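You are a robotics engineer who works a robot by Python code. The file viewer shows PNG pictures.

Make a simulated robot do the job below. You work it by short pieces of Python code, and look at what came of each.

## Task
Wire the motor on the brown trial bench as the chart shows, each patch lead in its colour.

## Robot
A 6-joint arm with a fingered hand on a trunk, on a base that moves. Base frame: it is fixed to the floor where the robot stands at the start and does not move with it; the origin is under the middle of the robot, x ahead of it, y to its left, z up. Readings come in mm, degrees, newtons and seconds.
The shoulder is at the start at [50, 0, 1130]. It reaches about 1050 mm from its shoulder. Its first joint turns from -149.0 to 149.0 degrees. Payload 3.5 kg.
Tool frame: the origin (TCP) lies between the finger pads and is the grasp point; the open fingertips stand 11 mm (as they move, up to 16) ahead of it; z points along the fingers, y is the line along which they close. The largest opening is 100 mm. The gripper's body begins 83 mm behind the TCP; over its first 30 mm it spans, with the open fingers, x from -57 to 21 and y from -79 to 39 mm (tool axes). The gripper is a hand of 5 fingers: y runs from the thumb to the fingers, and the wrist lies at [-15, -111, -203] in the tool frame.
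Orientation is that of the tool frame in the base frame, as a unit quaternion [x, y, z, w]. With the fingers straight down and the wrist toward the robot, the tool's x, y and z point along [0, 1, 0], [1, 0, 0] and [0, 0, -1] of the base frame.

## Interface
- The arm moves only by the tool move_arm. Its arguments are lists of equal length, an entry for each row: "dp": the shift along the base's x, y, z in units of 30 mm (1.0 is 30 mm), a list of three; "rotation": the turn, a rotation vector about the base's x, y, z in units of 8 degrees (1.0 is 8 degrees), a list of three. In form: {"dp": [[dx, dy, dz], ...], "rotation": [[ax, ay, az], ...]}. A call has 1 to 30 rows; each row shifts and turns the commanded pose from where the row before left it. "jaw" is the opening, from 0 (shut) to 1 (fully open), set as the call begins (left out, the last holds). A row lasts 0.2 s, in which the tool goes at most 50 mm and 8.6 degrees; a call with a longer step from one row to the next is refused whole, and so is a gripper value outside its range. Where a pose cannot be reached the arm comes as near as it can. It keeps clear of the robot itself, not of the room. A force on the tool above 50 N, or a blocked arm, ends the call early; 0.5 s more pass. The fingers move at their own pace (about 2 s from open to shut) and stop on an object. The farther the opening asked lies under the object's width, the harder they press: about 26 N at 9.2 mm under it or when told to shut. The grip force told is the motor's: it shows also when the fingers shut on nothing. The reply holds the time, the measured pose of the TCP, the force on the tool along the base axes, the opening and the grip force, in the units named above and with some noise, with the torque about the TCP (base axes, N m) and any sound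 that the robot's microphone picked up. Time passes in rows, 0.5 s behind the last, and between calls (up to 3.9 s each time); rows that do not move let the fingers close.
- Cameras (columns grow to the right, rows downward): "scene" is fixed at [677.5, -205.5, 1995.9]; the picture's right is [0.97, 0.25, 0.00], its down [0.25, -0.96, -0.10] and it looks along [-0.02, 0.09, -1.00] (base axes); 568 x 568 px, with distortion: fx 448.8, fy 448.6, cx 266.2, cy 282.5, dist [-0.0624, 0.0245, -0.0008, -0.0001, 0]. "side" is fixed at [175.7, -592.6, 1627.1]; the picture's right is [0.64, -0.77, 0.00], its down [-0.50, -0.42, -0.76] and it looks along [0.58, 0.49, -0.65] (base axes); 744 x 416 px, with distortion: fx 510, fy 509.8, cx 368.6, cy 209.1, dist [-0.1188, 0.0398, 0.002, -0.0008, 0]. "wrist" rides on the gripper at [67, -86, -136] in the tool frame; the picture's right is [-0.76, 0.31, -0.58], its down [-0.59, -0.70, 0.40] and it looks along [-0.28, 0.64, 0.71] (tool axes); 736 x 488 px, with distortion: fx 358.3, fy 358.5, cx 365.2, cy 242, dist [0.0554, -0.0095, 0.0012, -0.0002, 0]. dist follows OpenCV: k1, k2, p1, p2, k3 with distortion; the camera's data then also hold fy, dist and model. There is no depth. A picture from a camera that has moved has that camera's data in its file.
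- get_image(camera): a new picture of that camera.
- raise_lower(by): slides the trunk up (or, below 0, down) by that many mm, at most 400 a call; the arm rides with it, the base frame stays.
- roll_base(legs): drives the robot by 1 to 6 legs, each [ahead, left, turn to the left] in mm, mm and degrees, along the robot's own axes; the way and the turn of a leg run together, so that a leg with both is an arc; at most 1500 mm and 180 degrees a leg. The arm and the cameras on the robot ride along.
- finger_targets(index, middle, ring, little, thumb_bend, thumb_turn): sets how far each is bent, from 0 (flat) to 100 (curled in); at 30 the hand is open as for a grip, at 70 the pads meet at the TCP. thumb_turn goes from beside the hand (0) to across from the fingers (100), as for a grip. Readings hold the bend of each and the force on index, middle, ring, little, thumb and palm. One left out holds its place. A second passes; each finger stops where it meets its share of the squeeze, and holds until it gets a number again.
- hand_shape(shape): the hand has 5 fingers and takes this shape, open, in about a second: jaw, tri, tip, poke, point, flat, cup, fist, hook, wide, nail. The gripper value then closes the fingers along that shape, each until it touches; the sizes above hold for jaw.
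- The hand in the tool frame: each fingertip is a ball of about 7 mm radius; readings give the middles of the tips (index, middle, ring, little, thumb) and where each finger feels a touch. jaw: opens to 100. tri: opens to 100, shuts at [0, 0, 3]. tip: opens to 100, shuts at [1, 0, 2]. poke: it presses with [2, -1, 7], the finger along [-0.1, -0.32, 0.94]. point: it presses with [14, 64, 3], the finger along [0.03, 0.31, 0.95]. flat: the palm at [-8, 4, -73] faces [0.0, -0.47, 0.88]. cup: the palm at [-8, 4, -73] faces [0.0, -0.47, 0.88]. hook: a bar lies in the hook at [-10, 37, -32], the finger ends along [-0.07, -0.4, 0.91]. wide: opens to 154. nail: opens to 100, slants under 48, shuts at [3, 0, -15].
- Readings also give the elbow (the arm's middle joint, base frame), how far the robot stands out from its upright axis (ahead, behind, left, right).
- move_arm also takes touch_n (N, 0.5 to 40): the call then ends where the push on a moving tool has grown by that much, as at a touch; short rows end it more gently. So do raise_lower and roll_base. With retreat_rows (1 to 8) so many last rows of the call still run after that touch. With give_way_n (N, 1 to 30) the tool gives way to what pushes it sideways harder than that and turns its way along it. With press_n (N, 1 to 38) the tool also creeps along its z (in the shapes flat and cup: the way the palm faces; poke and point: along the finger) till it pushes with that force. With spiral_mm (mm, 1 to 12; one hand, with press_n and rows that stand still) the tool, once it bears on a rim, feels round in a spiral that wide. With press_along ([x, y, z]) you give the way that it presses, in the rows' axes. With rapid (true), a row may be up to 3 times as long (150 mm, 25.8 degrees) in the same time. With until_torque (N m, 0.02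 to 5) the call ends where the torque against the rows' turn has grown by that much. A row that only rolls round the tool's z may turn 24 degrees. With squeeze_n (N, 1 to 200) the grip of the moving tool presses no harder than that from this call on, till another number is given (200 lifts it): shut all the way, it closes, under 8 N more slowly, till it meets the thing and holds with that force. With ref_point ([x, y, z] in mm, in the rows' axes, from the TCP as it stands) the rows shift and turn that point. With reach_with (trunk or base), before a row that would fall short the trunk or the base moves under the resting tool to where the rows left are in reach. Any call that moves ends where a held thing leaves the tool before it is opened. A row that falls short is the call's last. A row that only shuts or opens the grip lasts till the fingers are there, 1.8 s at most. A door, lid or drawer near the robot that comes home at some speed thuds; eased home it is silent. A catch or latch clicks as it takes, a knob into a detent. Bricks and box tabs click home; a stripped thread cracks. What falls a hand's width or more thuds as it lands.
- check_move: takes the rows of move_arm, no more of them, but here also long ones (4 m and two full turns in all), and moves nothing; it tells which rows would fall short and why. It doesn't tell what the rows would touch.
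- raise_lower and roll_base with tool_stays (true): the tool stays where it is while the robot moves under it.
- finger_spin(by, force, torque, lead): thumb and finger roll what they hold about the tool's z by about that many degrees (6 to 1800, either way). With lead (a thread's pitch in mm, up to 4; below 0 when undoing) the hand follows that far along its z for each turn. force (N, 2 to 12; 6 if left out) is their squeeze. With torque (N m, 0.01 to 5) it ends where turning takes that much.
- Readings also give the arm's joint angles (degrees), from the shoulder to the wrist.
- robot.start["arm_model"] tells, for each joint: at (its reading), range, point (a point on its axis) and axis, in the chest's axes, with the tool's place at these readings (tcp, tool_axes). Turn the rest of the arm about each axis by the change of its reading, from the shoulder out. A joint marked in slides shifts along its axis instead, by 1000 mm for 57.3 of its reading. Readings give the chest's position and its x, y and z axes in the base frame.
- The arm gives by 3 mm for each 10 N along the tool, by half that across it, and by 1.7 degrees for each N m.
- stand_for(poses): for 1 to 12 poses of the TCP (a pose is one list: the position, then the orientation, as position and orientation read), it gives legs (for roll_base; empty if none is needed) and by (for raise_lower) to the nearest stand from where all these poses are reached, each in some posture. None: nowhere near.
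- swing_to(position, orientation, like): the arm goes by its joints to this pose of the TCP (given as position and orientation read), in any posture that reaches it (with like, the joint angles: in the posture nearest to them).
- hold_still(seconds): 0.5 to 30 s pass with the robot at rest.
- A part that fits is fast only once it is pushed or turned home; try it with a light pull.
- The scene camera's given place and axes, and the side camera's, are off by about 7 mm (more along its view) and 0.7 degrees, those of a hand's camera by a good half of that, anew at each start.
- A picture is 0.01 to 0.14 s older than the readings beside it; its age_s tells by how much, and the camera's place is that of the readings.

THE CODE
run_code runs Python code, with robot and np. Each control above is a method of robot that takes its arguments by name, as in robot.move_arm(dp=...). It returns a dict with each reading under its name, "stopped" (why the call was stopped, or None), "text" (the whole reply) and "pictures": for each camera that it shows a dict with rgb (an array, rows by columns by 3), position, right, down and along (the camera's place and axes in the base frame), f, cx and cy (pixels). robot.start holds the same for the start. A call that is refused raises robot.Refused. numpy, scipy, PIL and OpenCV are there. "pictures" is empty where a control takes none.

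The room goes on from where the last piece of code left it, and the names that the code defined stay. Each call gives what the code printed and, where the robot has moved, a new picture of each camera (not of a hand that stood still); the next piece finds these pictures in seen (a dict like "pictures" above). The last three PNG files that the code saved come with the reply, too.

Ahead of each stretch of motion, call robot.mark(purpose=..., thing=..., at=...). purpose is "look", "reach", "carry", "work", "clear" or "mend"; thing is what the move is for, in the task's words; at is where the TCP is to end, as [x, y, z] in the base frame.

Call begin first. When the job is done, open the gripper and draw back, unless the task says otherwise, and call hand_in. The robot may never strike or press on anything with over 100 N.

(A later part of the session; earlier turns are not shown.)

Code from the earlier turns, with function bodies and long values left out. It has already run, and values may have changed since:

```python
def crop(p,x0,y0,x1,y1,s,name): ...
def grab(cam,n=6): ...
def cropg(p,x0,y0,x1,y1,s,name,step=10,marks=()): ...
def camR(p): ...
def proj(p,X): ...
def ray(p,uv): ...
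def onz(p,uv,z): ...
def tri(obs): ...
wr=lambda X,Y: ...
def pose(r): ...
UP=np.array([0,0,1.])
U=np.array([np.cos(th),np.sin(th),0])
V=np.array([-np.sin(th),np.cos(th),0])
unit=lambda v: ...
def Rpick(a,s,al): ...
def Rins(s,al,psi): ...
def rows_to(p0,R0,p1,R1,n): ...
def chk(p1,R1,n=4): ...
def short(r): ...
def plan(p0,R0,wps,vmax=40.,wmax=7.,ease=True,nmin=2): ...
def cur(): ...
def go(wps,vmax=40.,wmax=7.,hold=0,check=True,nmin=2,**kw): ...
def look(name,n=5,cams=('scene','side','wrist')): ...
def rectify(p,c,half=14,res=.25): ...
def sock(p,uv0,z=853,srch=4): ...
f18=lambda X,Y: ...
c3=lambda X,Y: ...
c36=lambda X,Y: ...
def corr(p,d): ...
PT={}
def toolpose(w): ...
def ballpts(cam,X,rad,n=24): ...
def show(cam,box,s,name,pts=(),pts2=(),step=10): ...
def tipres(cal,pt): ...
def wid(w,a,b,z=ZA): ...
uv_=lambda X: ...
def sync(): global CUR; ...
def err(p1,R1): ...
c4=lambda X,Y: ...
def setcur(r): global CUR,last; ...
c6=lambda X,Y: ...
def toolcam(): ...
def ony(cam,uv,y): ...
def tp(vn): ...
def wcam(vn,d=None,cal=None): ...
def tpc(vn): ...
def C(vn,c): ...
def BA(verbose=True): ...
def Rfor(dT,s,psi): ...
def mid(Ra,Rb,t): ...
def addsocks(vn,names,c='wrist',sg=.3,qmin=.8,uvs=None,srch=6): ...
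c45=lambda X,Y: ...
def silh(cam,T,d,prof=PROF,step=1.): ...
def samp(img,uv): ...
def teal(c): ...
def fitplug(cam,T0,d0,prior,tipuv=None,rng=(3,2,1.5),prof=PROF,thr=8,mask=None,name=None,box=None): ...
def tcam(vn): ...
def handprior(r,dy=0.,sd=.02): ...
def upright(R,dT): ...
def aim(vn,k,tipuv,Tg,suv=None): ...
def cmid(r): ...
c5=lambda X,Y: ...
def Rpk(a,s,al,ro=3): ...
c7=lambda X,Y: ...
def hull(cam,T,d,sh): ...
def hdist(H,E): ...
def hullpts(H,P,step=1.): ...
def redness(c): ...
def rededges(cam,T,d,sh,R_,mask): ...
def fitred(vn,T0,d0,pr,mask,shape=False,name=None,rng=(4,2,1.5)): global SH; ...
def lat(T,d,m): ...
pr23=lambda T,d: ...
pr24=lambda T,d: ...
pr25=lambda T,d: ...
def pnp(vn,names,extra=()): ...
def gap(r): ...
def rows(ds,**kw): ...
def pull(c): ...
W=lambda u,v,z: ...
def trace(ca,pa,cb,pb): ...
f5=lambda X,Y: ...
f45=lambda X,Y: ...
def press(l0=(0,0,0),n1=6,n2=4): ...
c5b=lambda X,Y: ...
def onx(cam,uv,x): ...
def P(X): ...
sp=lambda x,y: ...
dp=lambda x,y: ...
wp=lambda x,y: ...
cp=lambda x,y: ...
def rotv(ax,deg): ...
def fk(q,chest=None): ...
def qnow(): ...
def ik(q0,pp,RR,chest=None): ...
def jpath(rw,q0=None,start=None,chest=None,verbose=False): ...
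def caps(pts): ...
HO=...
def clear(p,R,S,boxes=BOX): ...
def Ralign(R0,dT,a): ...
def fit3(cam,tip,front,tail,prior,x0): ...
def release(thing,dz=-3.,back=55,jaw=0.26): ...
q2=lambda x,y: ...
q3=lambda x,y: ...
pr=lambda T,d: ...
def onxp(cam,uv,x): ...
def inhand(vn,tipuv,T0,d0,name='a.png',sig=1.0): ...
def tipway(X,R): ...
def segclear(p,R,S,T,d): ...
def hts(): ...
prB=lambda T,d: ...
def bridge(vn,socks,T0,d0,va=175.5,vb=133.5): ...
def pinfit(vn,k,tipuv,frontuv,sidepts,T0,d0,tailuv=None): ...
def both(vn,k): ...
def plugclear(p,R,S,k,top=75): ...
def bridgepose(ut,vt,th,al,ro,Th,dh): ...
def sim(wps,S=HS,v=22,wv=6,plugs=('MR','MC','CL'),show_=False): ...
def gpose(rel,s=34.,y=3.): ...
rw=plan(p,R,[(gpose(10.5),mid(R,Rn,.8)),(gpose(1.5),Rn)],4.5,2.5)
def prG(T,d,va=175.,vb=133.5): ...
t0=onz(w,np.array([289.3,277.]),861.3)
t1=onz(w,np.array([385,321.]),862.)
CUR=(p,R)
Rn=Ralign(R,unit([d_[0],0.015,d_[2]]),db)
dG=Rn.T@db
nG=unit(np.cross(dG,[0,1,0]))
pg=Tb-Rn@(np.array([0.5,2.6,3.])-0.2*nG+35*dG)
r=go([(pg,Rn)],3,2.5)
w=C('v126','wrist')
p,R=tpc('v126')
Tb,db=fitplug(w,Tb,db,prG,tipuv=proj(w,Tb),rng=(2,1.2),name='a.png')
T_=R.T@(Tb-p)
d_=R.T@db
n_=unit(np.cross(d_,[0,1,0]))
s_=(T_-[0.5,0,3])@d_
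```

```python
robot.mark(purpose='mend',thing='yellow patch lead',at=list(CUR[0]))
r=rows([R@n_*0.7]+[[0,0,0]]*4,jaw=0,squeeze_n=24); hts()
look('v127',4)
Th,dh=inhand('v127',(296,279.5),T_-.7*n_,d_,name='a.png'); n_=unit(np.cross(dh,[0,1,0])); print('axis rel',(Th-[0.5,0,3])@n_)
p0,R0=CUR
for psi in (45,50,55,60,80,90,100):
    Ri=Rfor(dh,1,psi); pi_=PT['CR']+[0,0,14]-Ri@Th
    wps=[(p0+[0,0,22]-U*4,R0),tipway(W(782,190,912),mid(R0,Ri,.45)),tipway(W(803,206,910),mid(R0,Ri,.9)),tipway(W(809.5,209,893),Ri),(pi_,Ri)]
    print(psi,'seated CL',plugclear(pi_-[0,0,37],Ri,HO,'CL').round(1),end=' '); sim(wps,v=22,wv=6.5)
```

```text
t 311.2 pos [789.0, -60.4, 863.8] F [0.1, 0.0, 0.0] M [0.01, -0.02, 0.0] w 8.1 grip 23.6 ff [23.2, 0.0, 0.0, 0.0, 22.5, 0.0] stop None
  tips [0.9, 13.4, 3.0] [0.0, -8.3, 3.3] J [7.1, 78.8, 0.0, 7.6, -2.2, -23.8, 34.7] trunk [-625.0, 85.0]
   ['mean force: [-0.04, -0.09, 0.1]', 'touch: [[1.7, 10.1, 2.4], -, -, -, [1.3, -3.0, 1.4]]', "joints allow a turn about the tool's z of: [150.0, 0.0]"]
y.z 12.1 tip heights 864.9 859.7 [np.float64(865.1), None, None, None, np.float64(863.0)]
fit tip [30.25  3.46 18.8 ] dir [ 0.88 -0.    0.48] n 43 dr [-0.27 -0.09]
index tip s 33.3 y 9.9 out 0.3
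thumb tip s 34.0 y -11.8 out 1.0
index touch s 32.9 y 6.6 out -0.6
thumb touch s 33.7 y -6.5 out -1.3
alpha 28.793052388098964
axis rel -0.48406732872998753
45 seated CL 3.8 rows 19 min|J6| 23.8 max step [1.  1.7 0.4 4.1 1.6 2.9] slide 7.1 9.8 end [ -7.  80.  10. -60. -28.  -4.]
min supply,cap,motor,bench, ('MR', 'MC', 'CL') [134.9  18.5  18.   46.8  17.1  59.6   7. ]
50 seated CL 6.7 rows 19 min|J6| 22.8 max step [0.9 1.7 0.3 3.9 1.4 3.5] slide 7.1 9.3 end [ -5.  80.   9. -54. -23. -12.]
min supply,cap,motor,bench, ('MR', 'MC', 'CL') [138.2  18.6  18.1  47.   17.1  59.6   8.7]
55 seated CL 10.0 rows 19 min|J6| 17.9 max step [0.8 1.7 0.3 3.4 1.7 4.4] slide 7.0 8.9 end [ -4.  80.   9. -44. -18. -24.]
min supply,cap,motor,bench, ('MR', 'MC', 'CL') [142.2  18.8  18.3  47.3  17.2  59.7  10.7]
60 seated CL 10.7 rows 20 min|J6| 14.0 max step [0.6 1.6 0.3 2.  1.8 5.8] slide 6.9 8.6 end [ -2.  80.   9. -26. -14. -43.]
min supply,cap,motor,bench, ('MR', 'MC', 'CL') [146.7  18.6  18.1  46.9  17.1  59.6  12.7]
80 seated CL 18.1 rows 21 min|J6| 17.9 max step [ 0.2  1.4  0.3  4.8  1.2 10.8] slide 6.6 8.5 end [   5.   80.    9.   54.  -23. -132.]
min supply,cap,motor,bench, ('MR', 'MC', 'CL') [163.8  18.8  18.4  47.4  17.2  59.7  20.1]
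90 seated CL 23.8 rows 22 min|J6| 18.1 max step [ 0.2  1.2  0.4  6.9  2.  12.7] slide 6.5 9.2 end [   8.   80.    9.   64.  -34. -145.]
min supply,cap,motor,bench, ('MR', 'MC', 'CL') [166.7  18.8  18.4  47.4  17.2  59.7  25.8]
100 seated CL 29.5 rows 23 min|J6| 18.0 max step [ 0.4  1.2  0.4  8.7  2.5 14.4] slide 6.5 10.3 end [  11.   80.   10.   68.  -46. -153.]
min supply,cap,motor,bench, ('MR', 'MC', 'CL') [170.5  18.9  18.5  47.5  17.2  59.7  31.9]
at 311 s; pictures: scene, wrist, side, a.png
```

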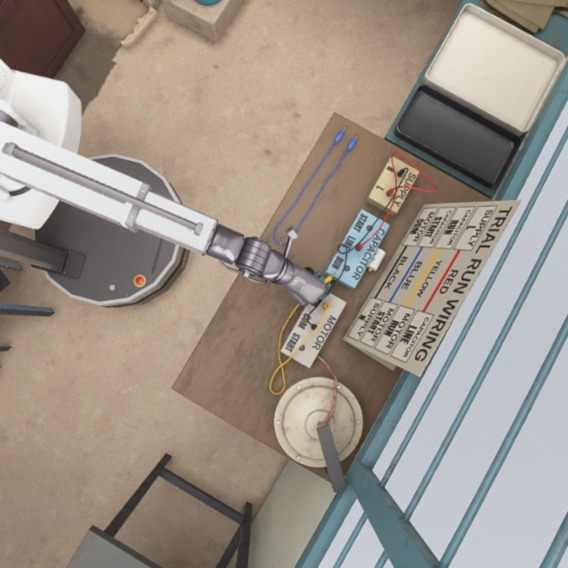

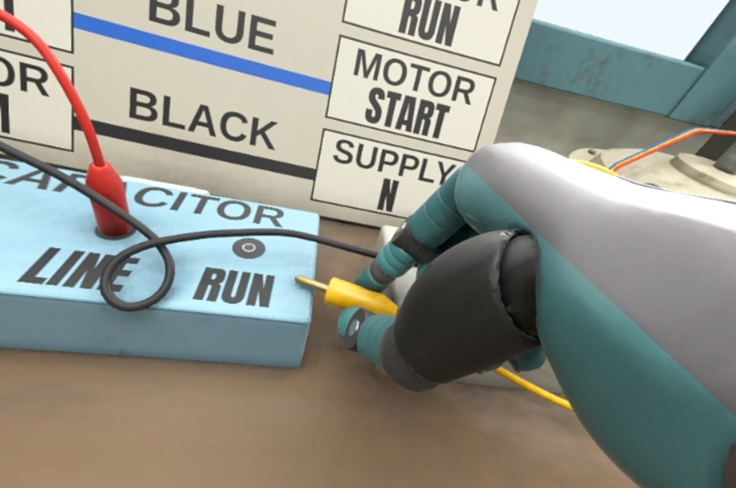

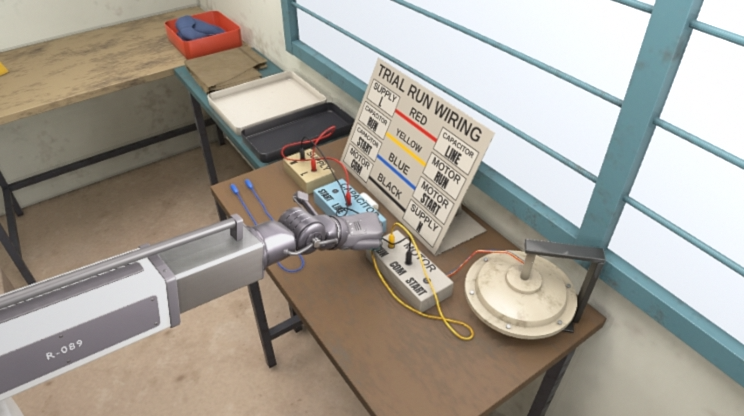

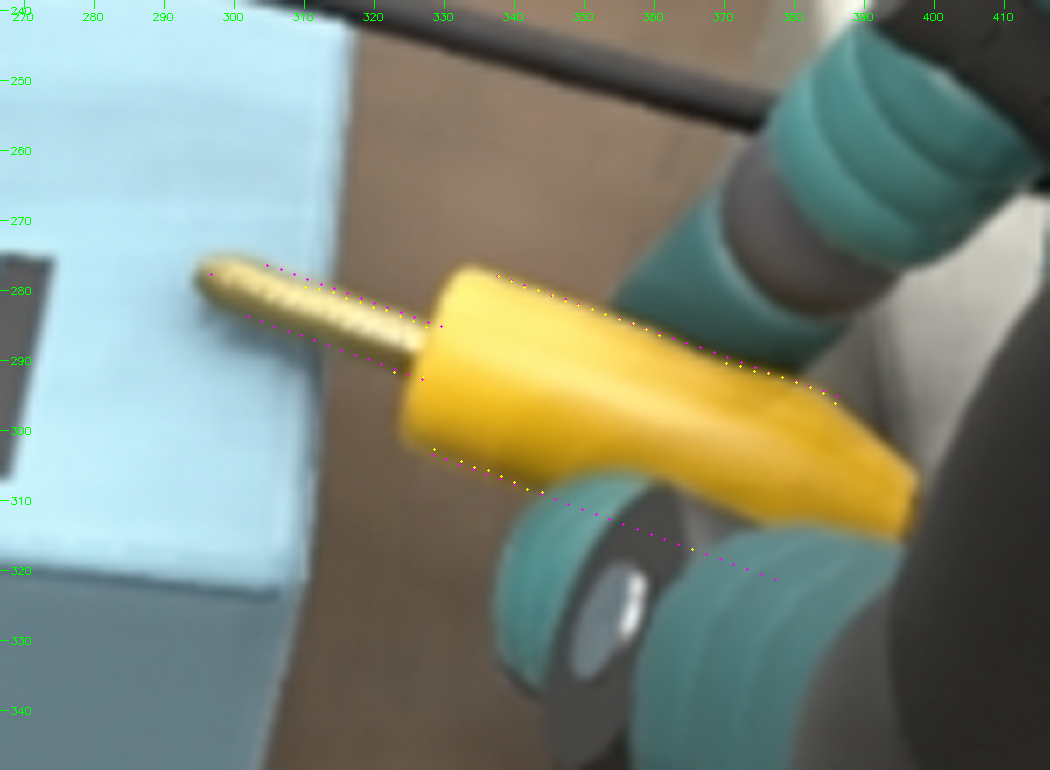

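```python
Ri=Rfor(dh,1,52); pi_=PT['CR']+[0,0,14]-Ri@Th
wps=[(p0+[0,0,12]-U*10,R0),tipway(W(765,186,893),mid(R0,Ri,.25)),tipway(W(772,196,912),mid(R0,Ri,.65)),tipway(W(800,207,908),mid(R0,Ri,.97)),tipway(W(809.5,209,893),Ri),(pi_,Ri)]
sim(wps,v=22,wv=6.5)
robot.mark(purpose='carry',thing='yellow patch lead',at=list(pi_))
r=go(wps,22,6.5)
both('v128','CR')
```

```text
rows 19 min|J6| 20.7 max step [0.8 2.  0.6 3.9 1.6 4. ] slide 6.1 9.1 end [ -5.  80.   9. -50. -21. -16.]
min supply,cap,motor,bench, ('MR', 'MC', 'CL') [139.7  17.   16.3  44.   20.4  63.4   9.4]
t 315.4 pos [831.8, -13.5, 908.2] F [0.0, -0.1, -0.7] M [0.03, -0.02, 0.01] w 7.6 grip 23.6 ff [22.9, 0.1, 0.1, 0.1, 22.6, 0.0] stop None
  tips [0.9, 13.4, 3.0] [0.0, -8.3, 3.3] J [-4.2, 79.8, 0.0, 9.1, -51.3, -19.9, -15.5] trunk [-625.0, 85.0]
   ['touch: [[1.1, 8.6, 1.7], -, -, -, [0.5, -3.1, 1.8]]', "joints allow a turn about the tool's z of: [0.0, 0.0]"]
at 316 s; pictures: scene, wrist, side, a.png, b.png
```

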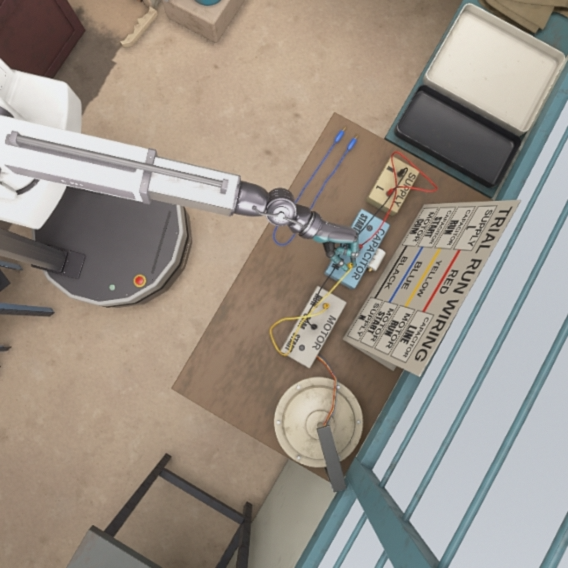

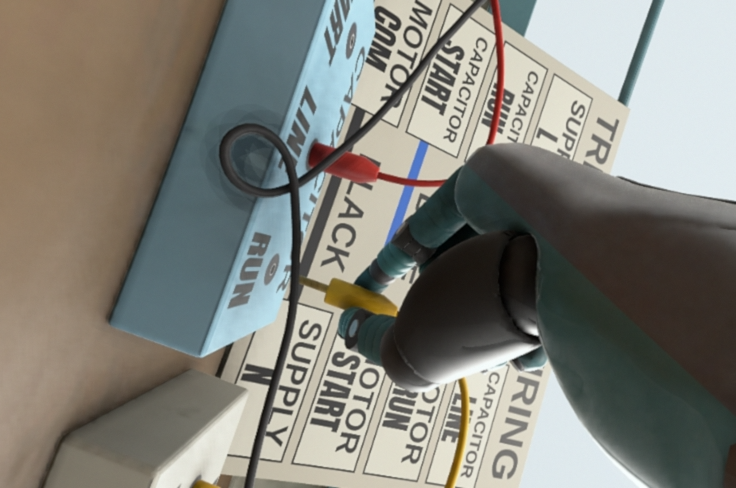

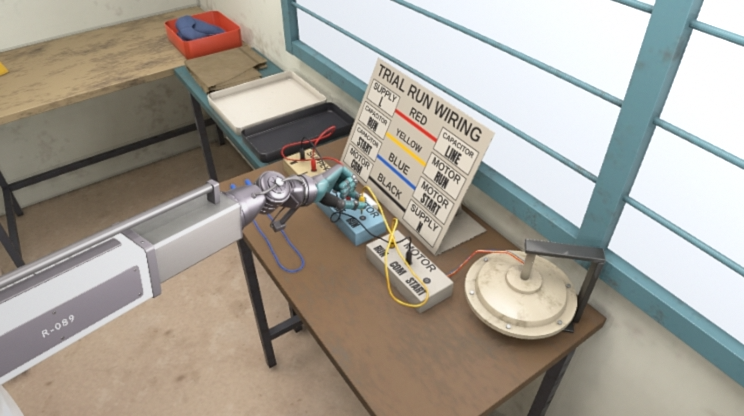

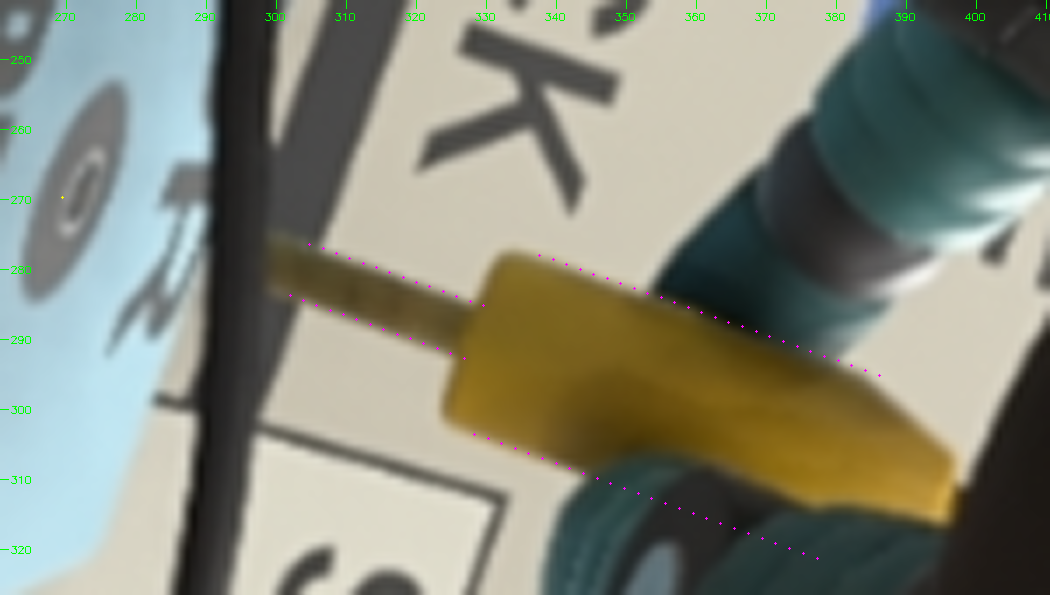

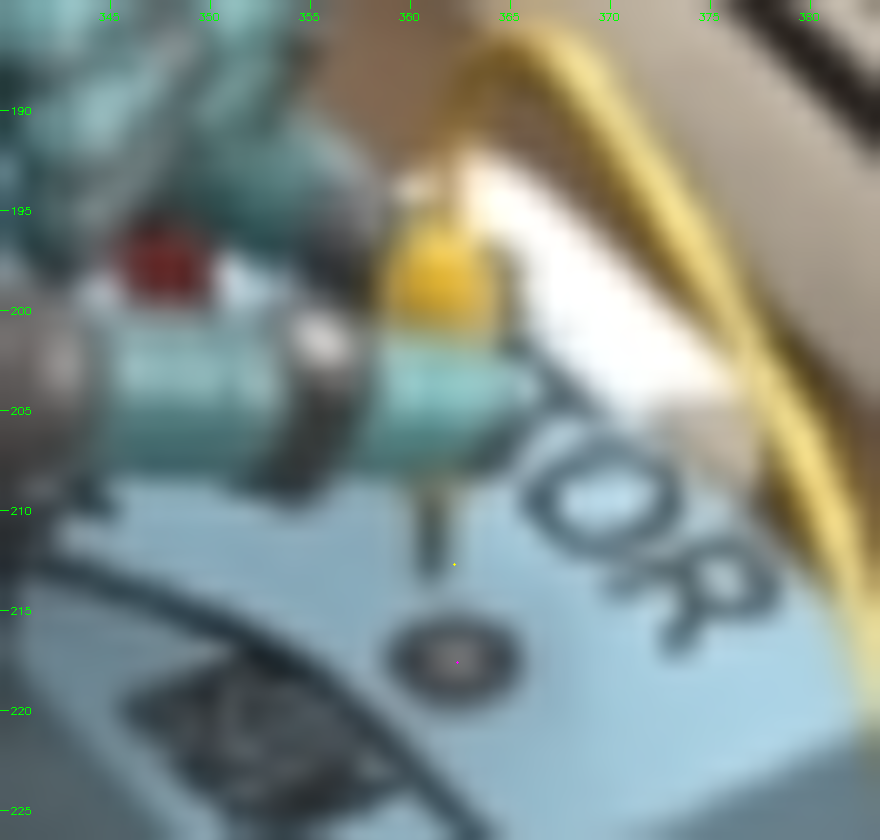

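```python
T,d,Th,dh,aa=pinfit('v128','CR',(294.3,277.6),(328,289.3),[((361.1,212),.2),((361.7,199),.3),((362.0,194),.5)],Th,dh,tailuv=(395,312.5))
CUR=tpc('v128'); Ru=upright(CUR[1],dh); pt=PT['CR']+[0,0,3.2]-Ru@Th
print(clear(pt-[0,0,24],Ru,HO)[1],plugclear(pt-[0,0,24],Ru,HO,'CL'))
jpath(plan(*CUR,[(pt,Ru),(pt-[0,0,25],Ru)],5,2))
robot.mark(purpose='carry',thing='yellow patch lead',at=list(pt))
r=go([(pt,Ru)],5,2)
both('v129','CR')
```

```text
socket [271.54 268.64] 0.92343557
pose fix [-0.58 -0.6  -0.7  -0.03  0.04 -0.  ]
res [-1.1 -0.4  0.1 -0.   1.6  0.6 -0.  -0.2 -0.2  0.  -0.2 -0.2  0. ]
tip-socket [-3.4 -0.  12.5] dir [ -5.5   0.1 -99.8] tool [32.25  1.54 17.02] [ 0.9  -0.04  0.44]
4.6810532473583635 8.605411717839214
rows 8 min|J6| 17.1 max step [0.2 1.  0.1 7.1 1.2 7. ] slide 9.0 9.3 end [ -5.  76.   9. -72. -17.   5.]
t 316.4 pos [834.2, -15.9, 898.9] F [0.9, 0.8, 0.1] M [0.01, -0.01, 0.0] w 7.6 grip 24.0 ff [23.1, 0.0, 0.0, 0.1, 22.6, 0.0] stop None
  tips [0.9, 13.4, 3.0] [0.0, -8.3, 3.3] J [-4.4, 78.0, 0.0, 9.1, -65.2, -18.0, -2.0] trunk [-625.0, 85.0]
   ['touch: [[0.7, 8.7, 1.3], -, -, -, [-0.3, -2.6, 2.0]]', "joints allow a turn about the tool's z of: [0.0, 0.0]"]
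at 316 s; pictures: scene, wrist, side, a.png, b.png
```

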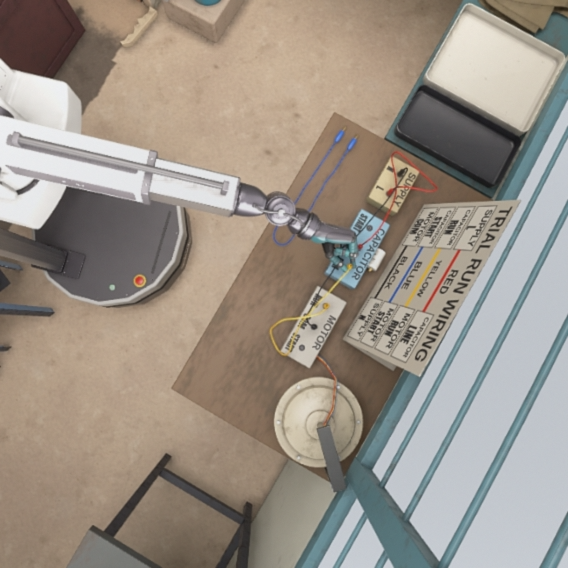

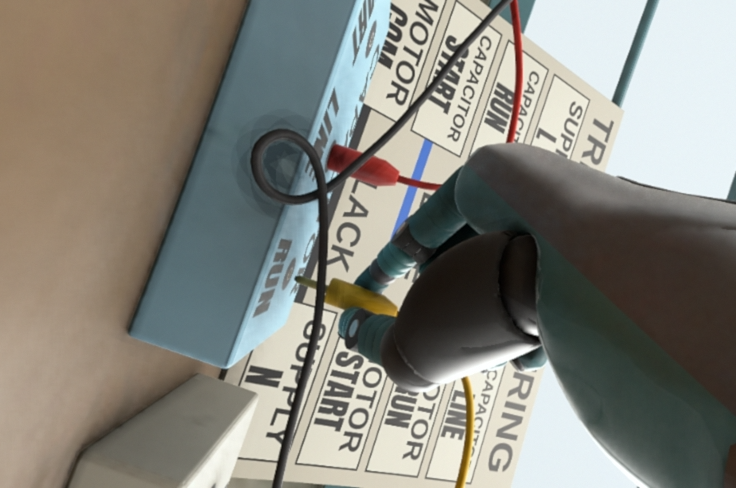

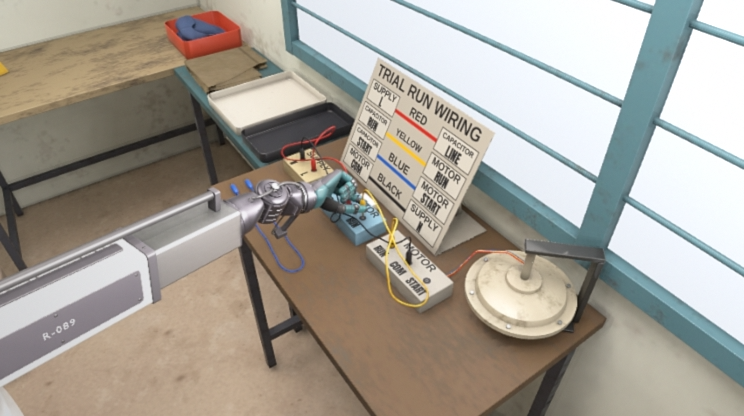

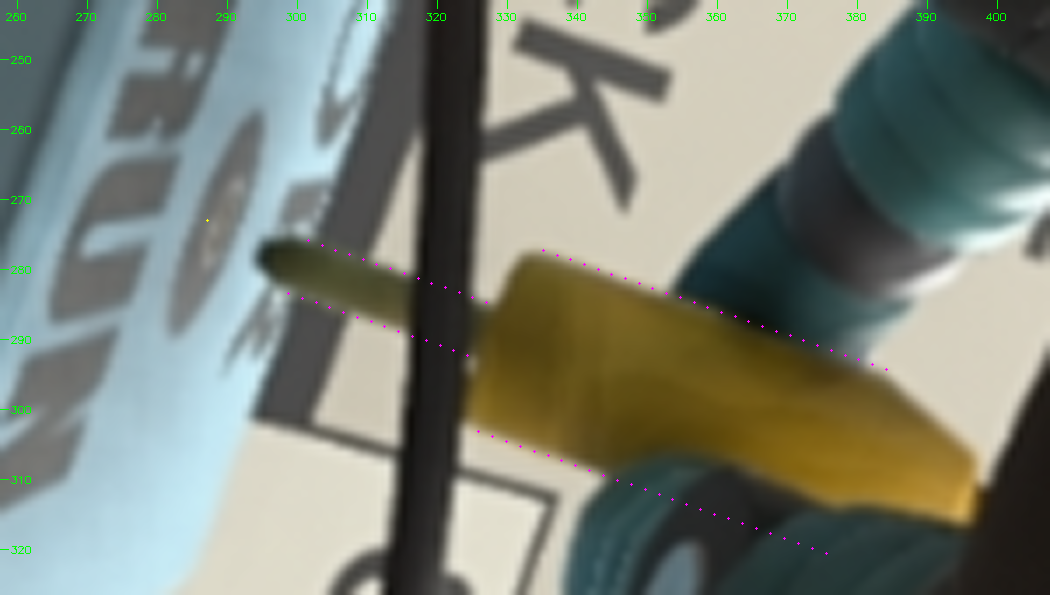

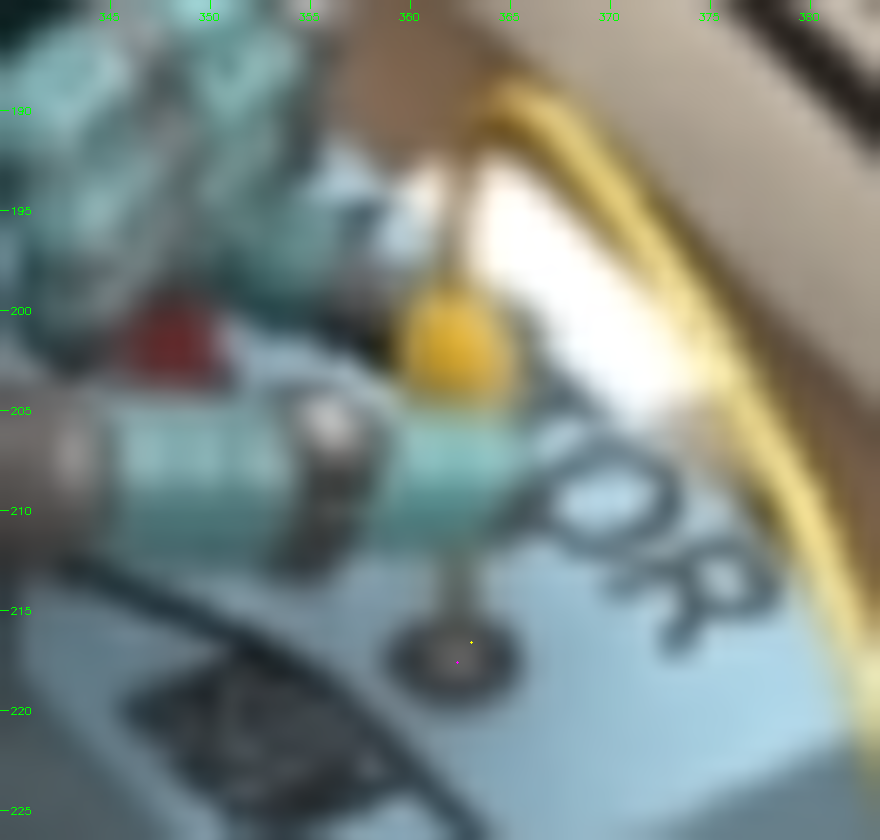

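```python
T,d,Th,dh,aa=pinfit('v129','CR',(294.2,277.9),(328,289.4),[((362.55,214),.2),((362.5,202),.3),((362.45,197),.5)],Th,dh,tailuv=(395,312.5))
e=PT['CR']-T; e[2]=0; print(e)
robot.mark(purpose='work',thing='yellow patch lead',at=list(CUR[0]+e-[0,0,21]))
r=rows([e+[0,0,-0.8]]+[[0,0,-2.5]]*4,touch_n=3)
both('v130','CR'); print('tip',P(CUR[0]+CUR[1]@Th-PT['CR']))
```

```text
socket [288.82 272.31] 0.88370836
pose fix [-0.37 -0.44 -0.61 -0.02  0.02 -0.  ]
res [-1.2 -0.5  0.2 -0.1  1.9  0.4  0.  -0.4 -0.4 -0.3  0.8 -0.5 -0. ]
tip-socket [-0.3 -1.6  2.7] dir [  -1.4   -0.7 -100. ] tool [32.52  0.83 16.11] [ 0.9  -0.05  0.43]
[0.68 1.47 0.  ]
t 318.2 pos [833.3, -13.3, 889.4] F [0.9, 0.1, 0.6] M [0.01, 0.0, -0.01] w 7.5 grip 23.6 ff [23.5, 0.0, 0.0, 0.1, 22.4, 0.0] stop stopped in row 5: the force on the tool changed by as much as was asked; the commanded pose now lies on the row's line, as far along as the tool got
  tips [0.9, 13.4, 3.0] [-0.4, -7.6, 2.7] J [-4.6, 77.2, 0.0, 9.3, -67.6, -17.8, 0.7] trunk [-625.0, 85.0]
   ['touch: [[0.2, 8.8, 1.3], -, -, -, [0.1, -3.5, 2.1]]', "joints allow a turn about the tool's z of: [0.0, 0.0]", "stopped in row 5: the force on the tool changed by as much as was asked; the commanded pose now lies on the row's line, as far along as the tool got"]
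tip [-0.8  0.7 -6.1]
at 318 s; pictures: scene, wrist, side, a.png, b.png
```

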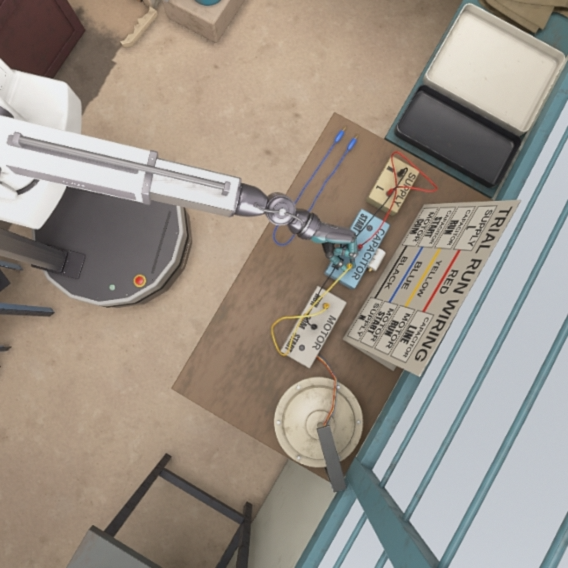

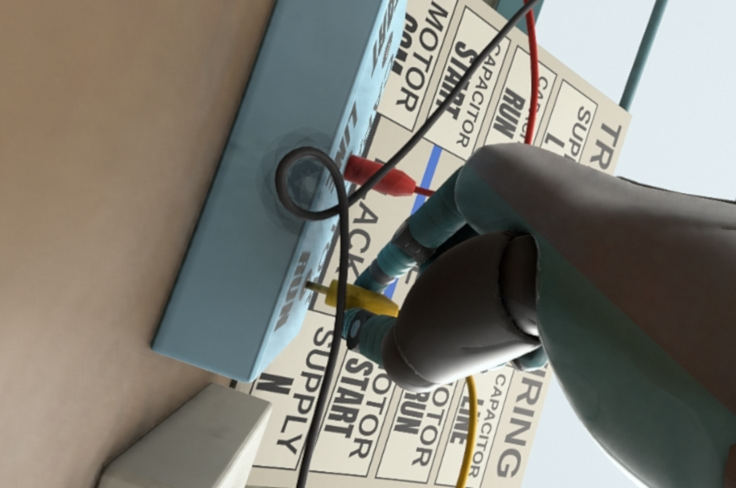

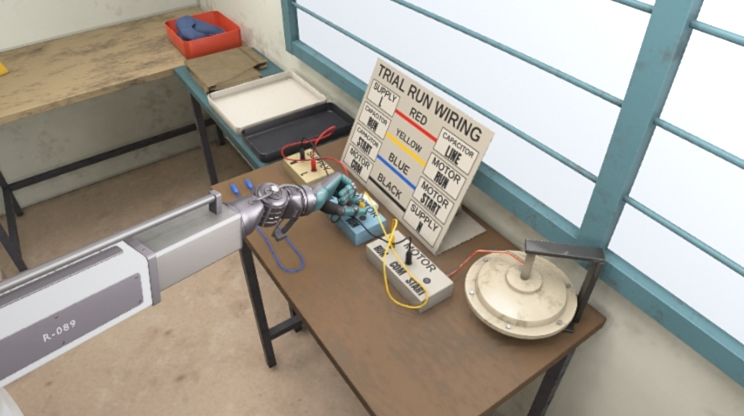

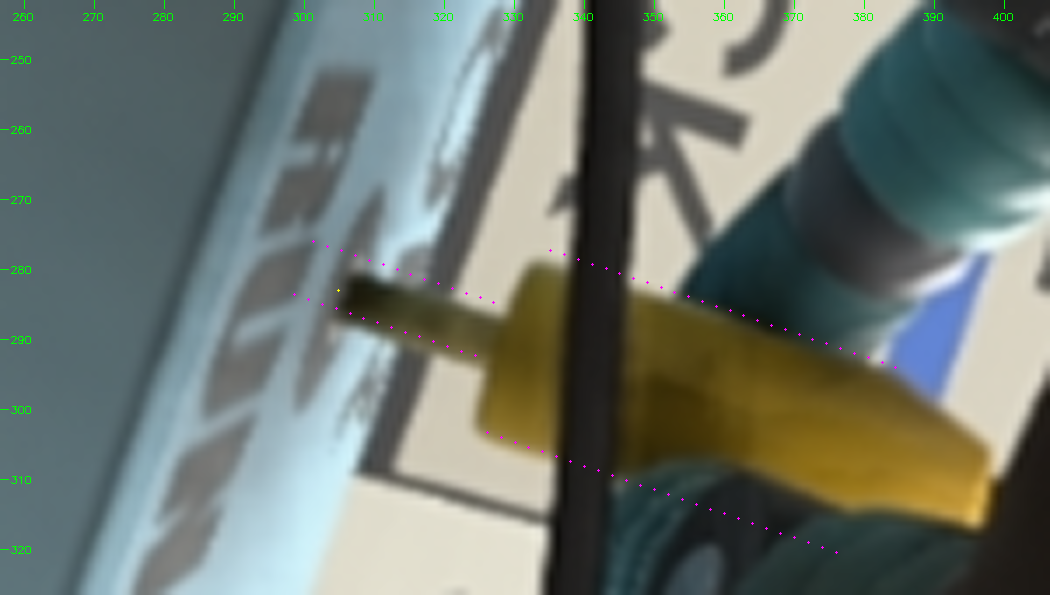

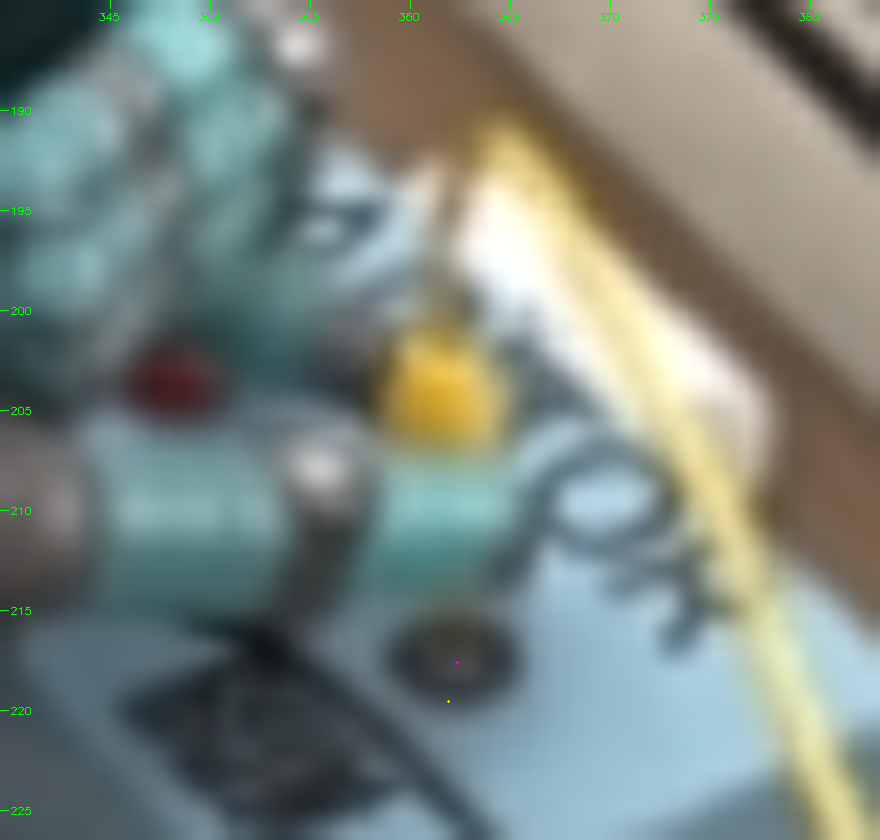

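```python
robot.mark(purpose='work',thing='yellow patch lead',at=list(CUR[0]-[0,0,17]))
r=rows([[0.3,-0.35,-2]]*2+[[0,0,-2.1]]*10,touch_n=23,squeeze_n=26)
both('v131','CR'); print('tip',P(CUR[0]+CUR[1]@Th-PT['CR']))
```

```text
t 321.0 pos [833.6, -14.5, 872.0] F [0.0, -1.5, 21.0] M [0.1, -0.24, -0.02] w 9.9 grip 26.2 ff [24.5, 0.1, 0.0, 0.0, 25.6, 0.0] stop None
  tips [0.5, 14.5, 3.2] [-5.6, -6.7, 2.8] J [-4.6, 75.4, 0.0, 9.6, -74.3, -17.1, 7.6] trunk [-625.0, 85.0]
   ['touch: [[1.4, 10.2, 3.2], -, -, -, [-4.5, -1.5, 1.6]]', "joints allow a turn about the tool's z of: [0.0, 0.0]", 'heard: snap']
tip [ -0.3   0.4 -23.9]
at 321 s; pictures: scene, wrist, side, a.png, b.png
```

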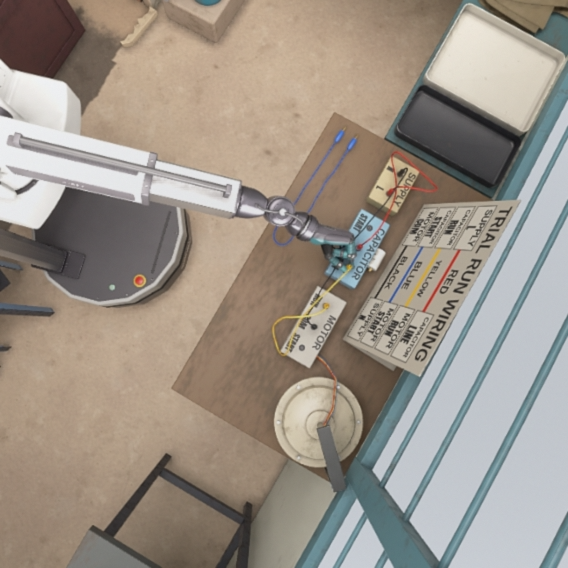

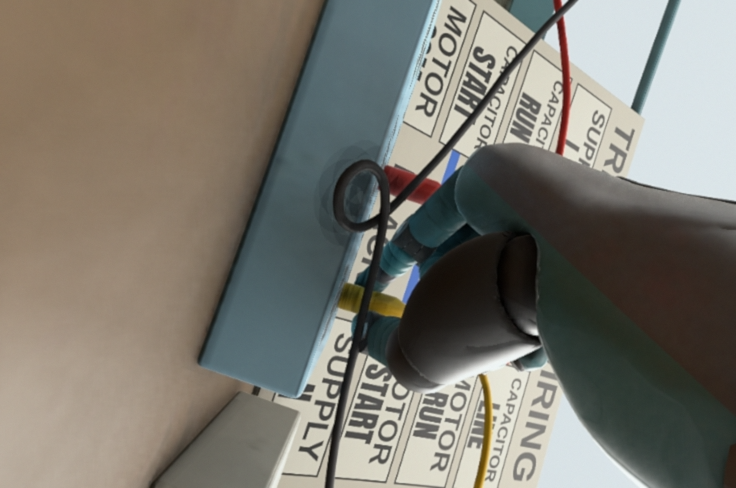

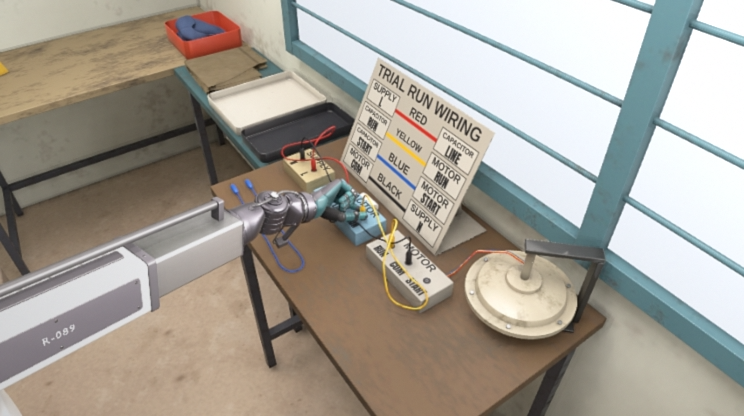

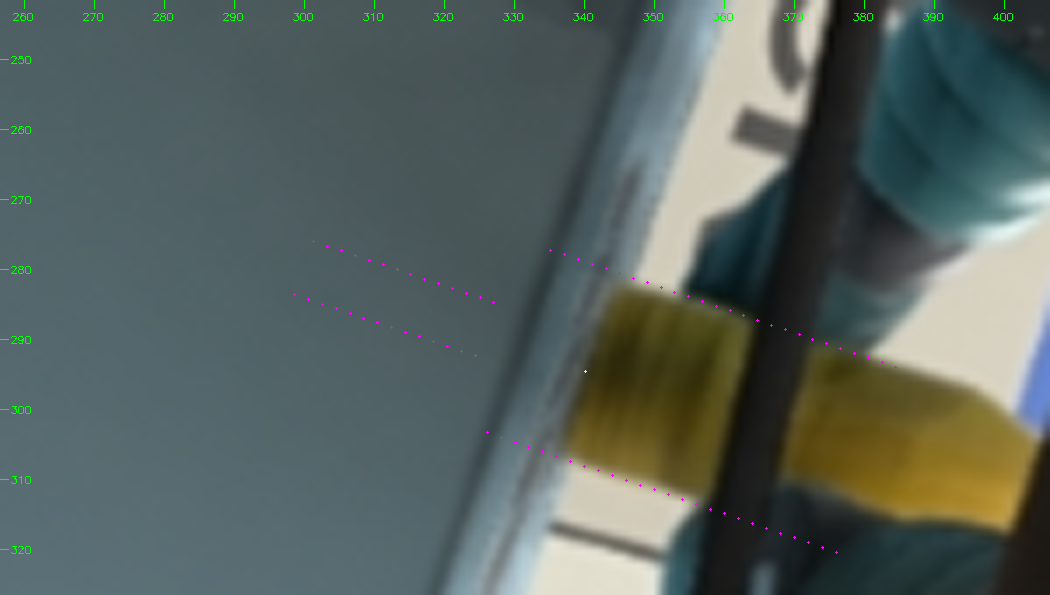

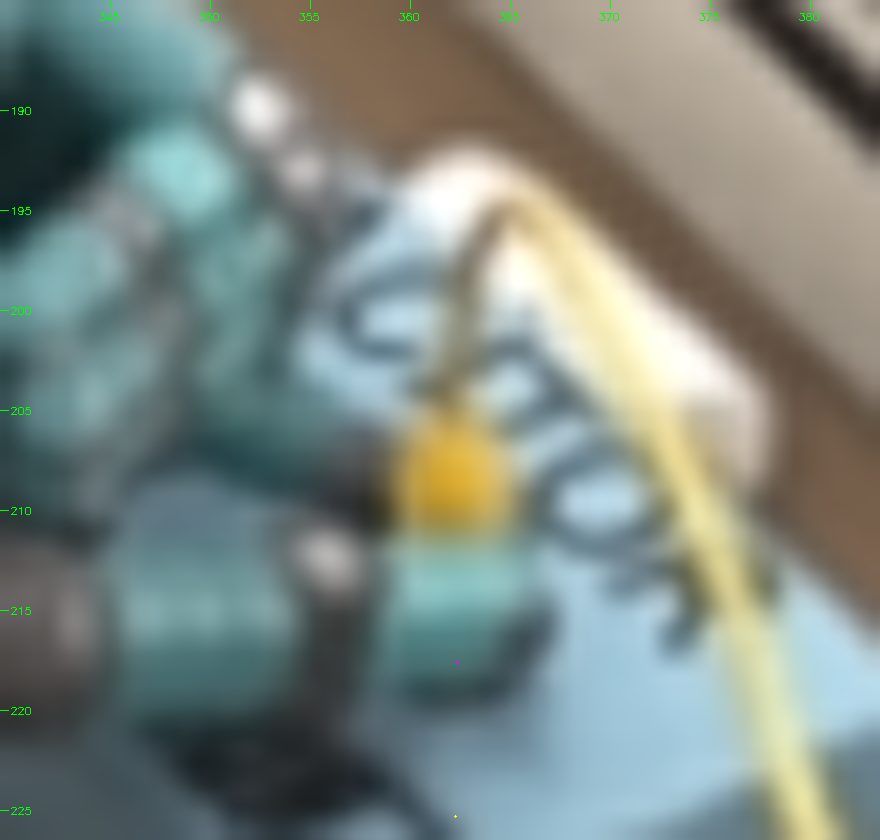

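```python
robot.mark(purpose='work',thing='yellow patch lead',at=list(CUR[0]+[0,0,4]))
r=pull(0.55)
both('v132','CR')
```

```text
t 322.3 pos [834.6, -14.5, 876.0] F [-1.6, 0.0, -7.5] M [0.02, 0.03, -0.02] w 10.4 grip 25.9 ff [25.2, 0.1, 0.0, 0.1, 25.8, 0.1] stop None
  tips [1.2, 13.2, 3.1] [-3.7, -6.2, 2.4] J [-4.5, 76.1, 0.0, 9.4, -70.5, -17.4, 3.6] trunk [-625.0, 85.0]
   ['mean force: [-1.43, -0.15, -6.38]', 'touch: [[1.5, 9.6, 1.6], -, -, -, [-2.3, -2.4, 1.4]]', "joints allow a turn about the tool's z of: [0.0, 0.0]"]
pulled 13.200000000000001 -> -6.38
at 322 s; pictures: scene, wrist, side, a.png, b.png
```

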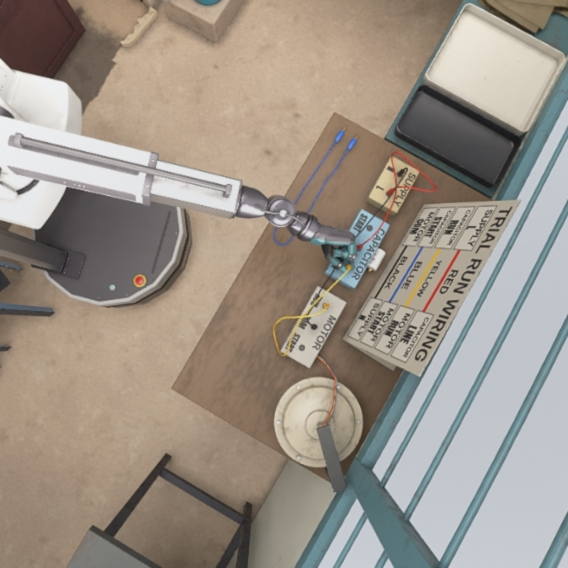

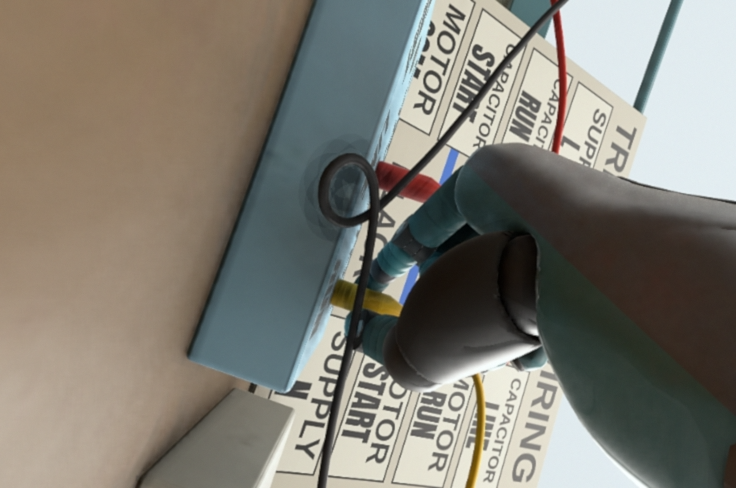

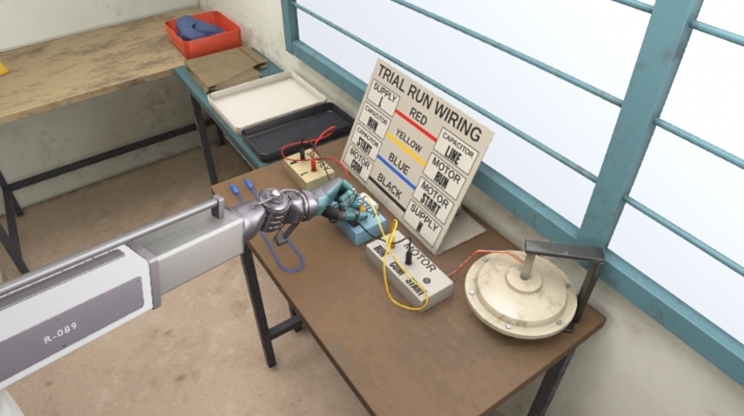

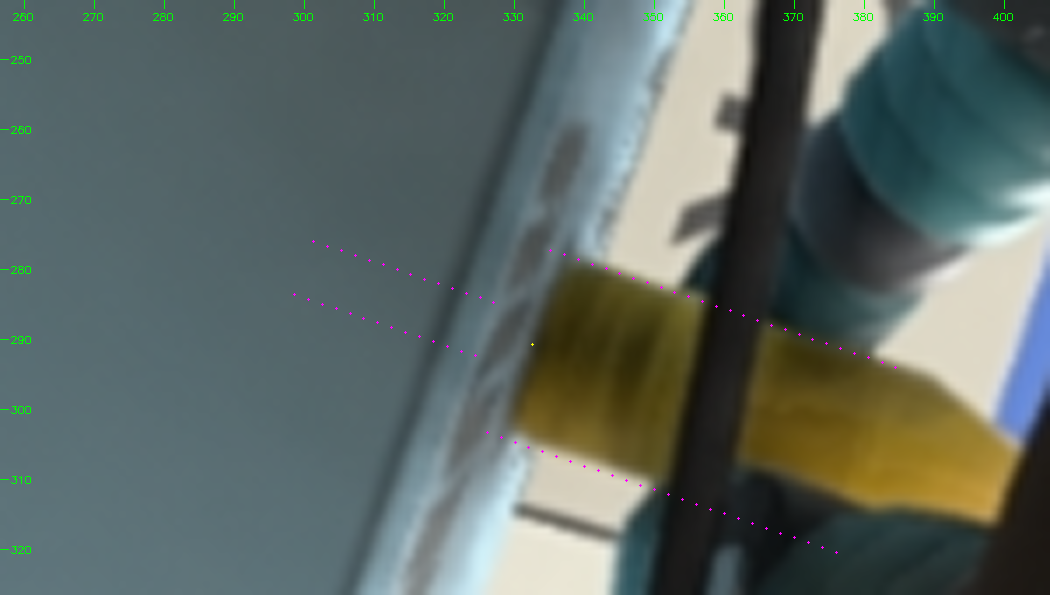

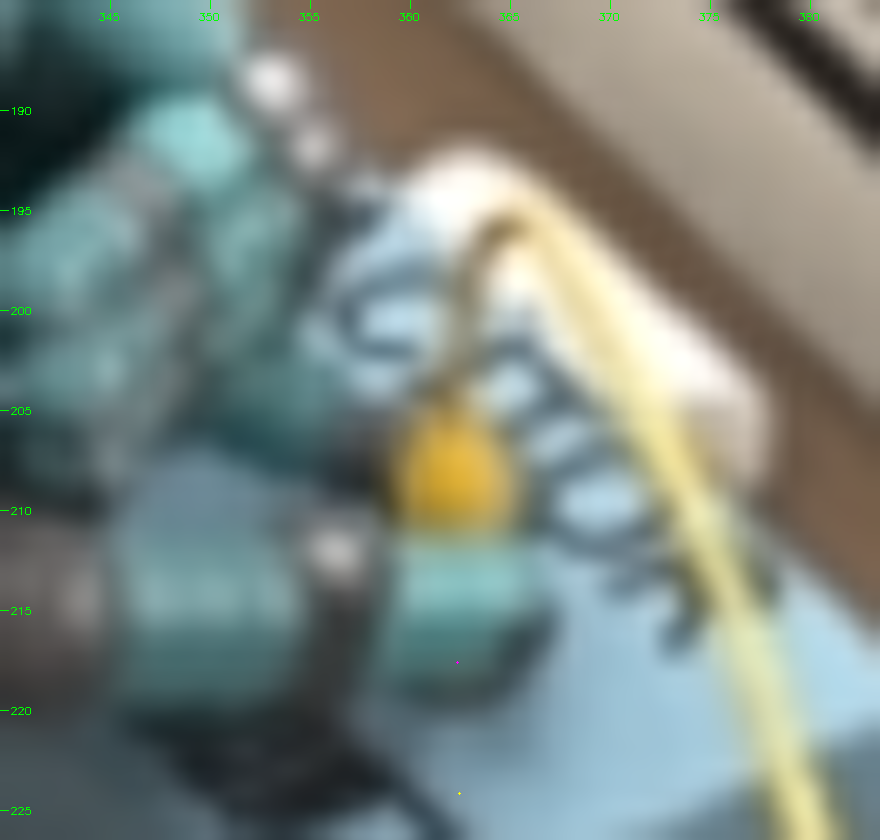

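```python
p,R=CUR; zh=unit([R[0,2],R[1,2],0])
st=[-zh*4+UP*2,-zh*8+UP*4,-U*13+V*3+UP*9,-U*17+V*3+UP*14,-U*15+V*3+UP*14,-U*8+V*2+UP*7]
pp=p.copy()
for s_ in st: pp=pp+s_; print(plugclear(pp,R,HO,'CL').round(1),plugclear(pp,R,HO,'CR').round(1),end=' | ')
robot.mark(purpose='clear',thing='yellow patch lead',at=list(pp))
r=robot.move_arm(dp=[[0,0,-1.5/30]]+[[0,0,0]]*4+[list(s_/30) for s_ in st],rotation=[[0,0,0]]*11,jaw=0.25); setcur(r); short(r)
look('v133',6)
sc=C('v133','scene'); sd=C('v133','side')
show(sc,(255,110,450,380),4,'a.png',step=20); show(sd,(215,140,470,320),5,'b.png',step=20)
```

```text
8.5 4.7 | 6.8 6.1 | 13.0 11.0 | 27.2 26.1 | 41.5 39.6 | 47.7 47.4 | t 325.0 pos [779.2, 21.0, 927.2] F [0.4, 0.6, -0.1] M [0.0, 0.0, 0.0] w 24.7 grip 0.1 ff [0.1, 0.1, 0.0, 0.0, 0.0, 0.1] stop None
  tips [0.3, 19.3, 3.5] [-0.4, -20.8, 2.9] J [-8.4, 79.6, 0.0, 6.0, -64.8, -22.2, -1.5] trunk [-625.0, 85.0]
   ["joints allow a turn about the tool's z of: [0.0, 0.0]"]
at 325 s; pictures: scene, wrist, side, a.png, b.png
```

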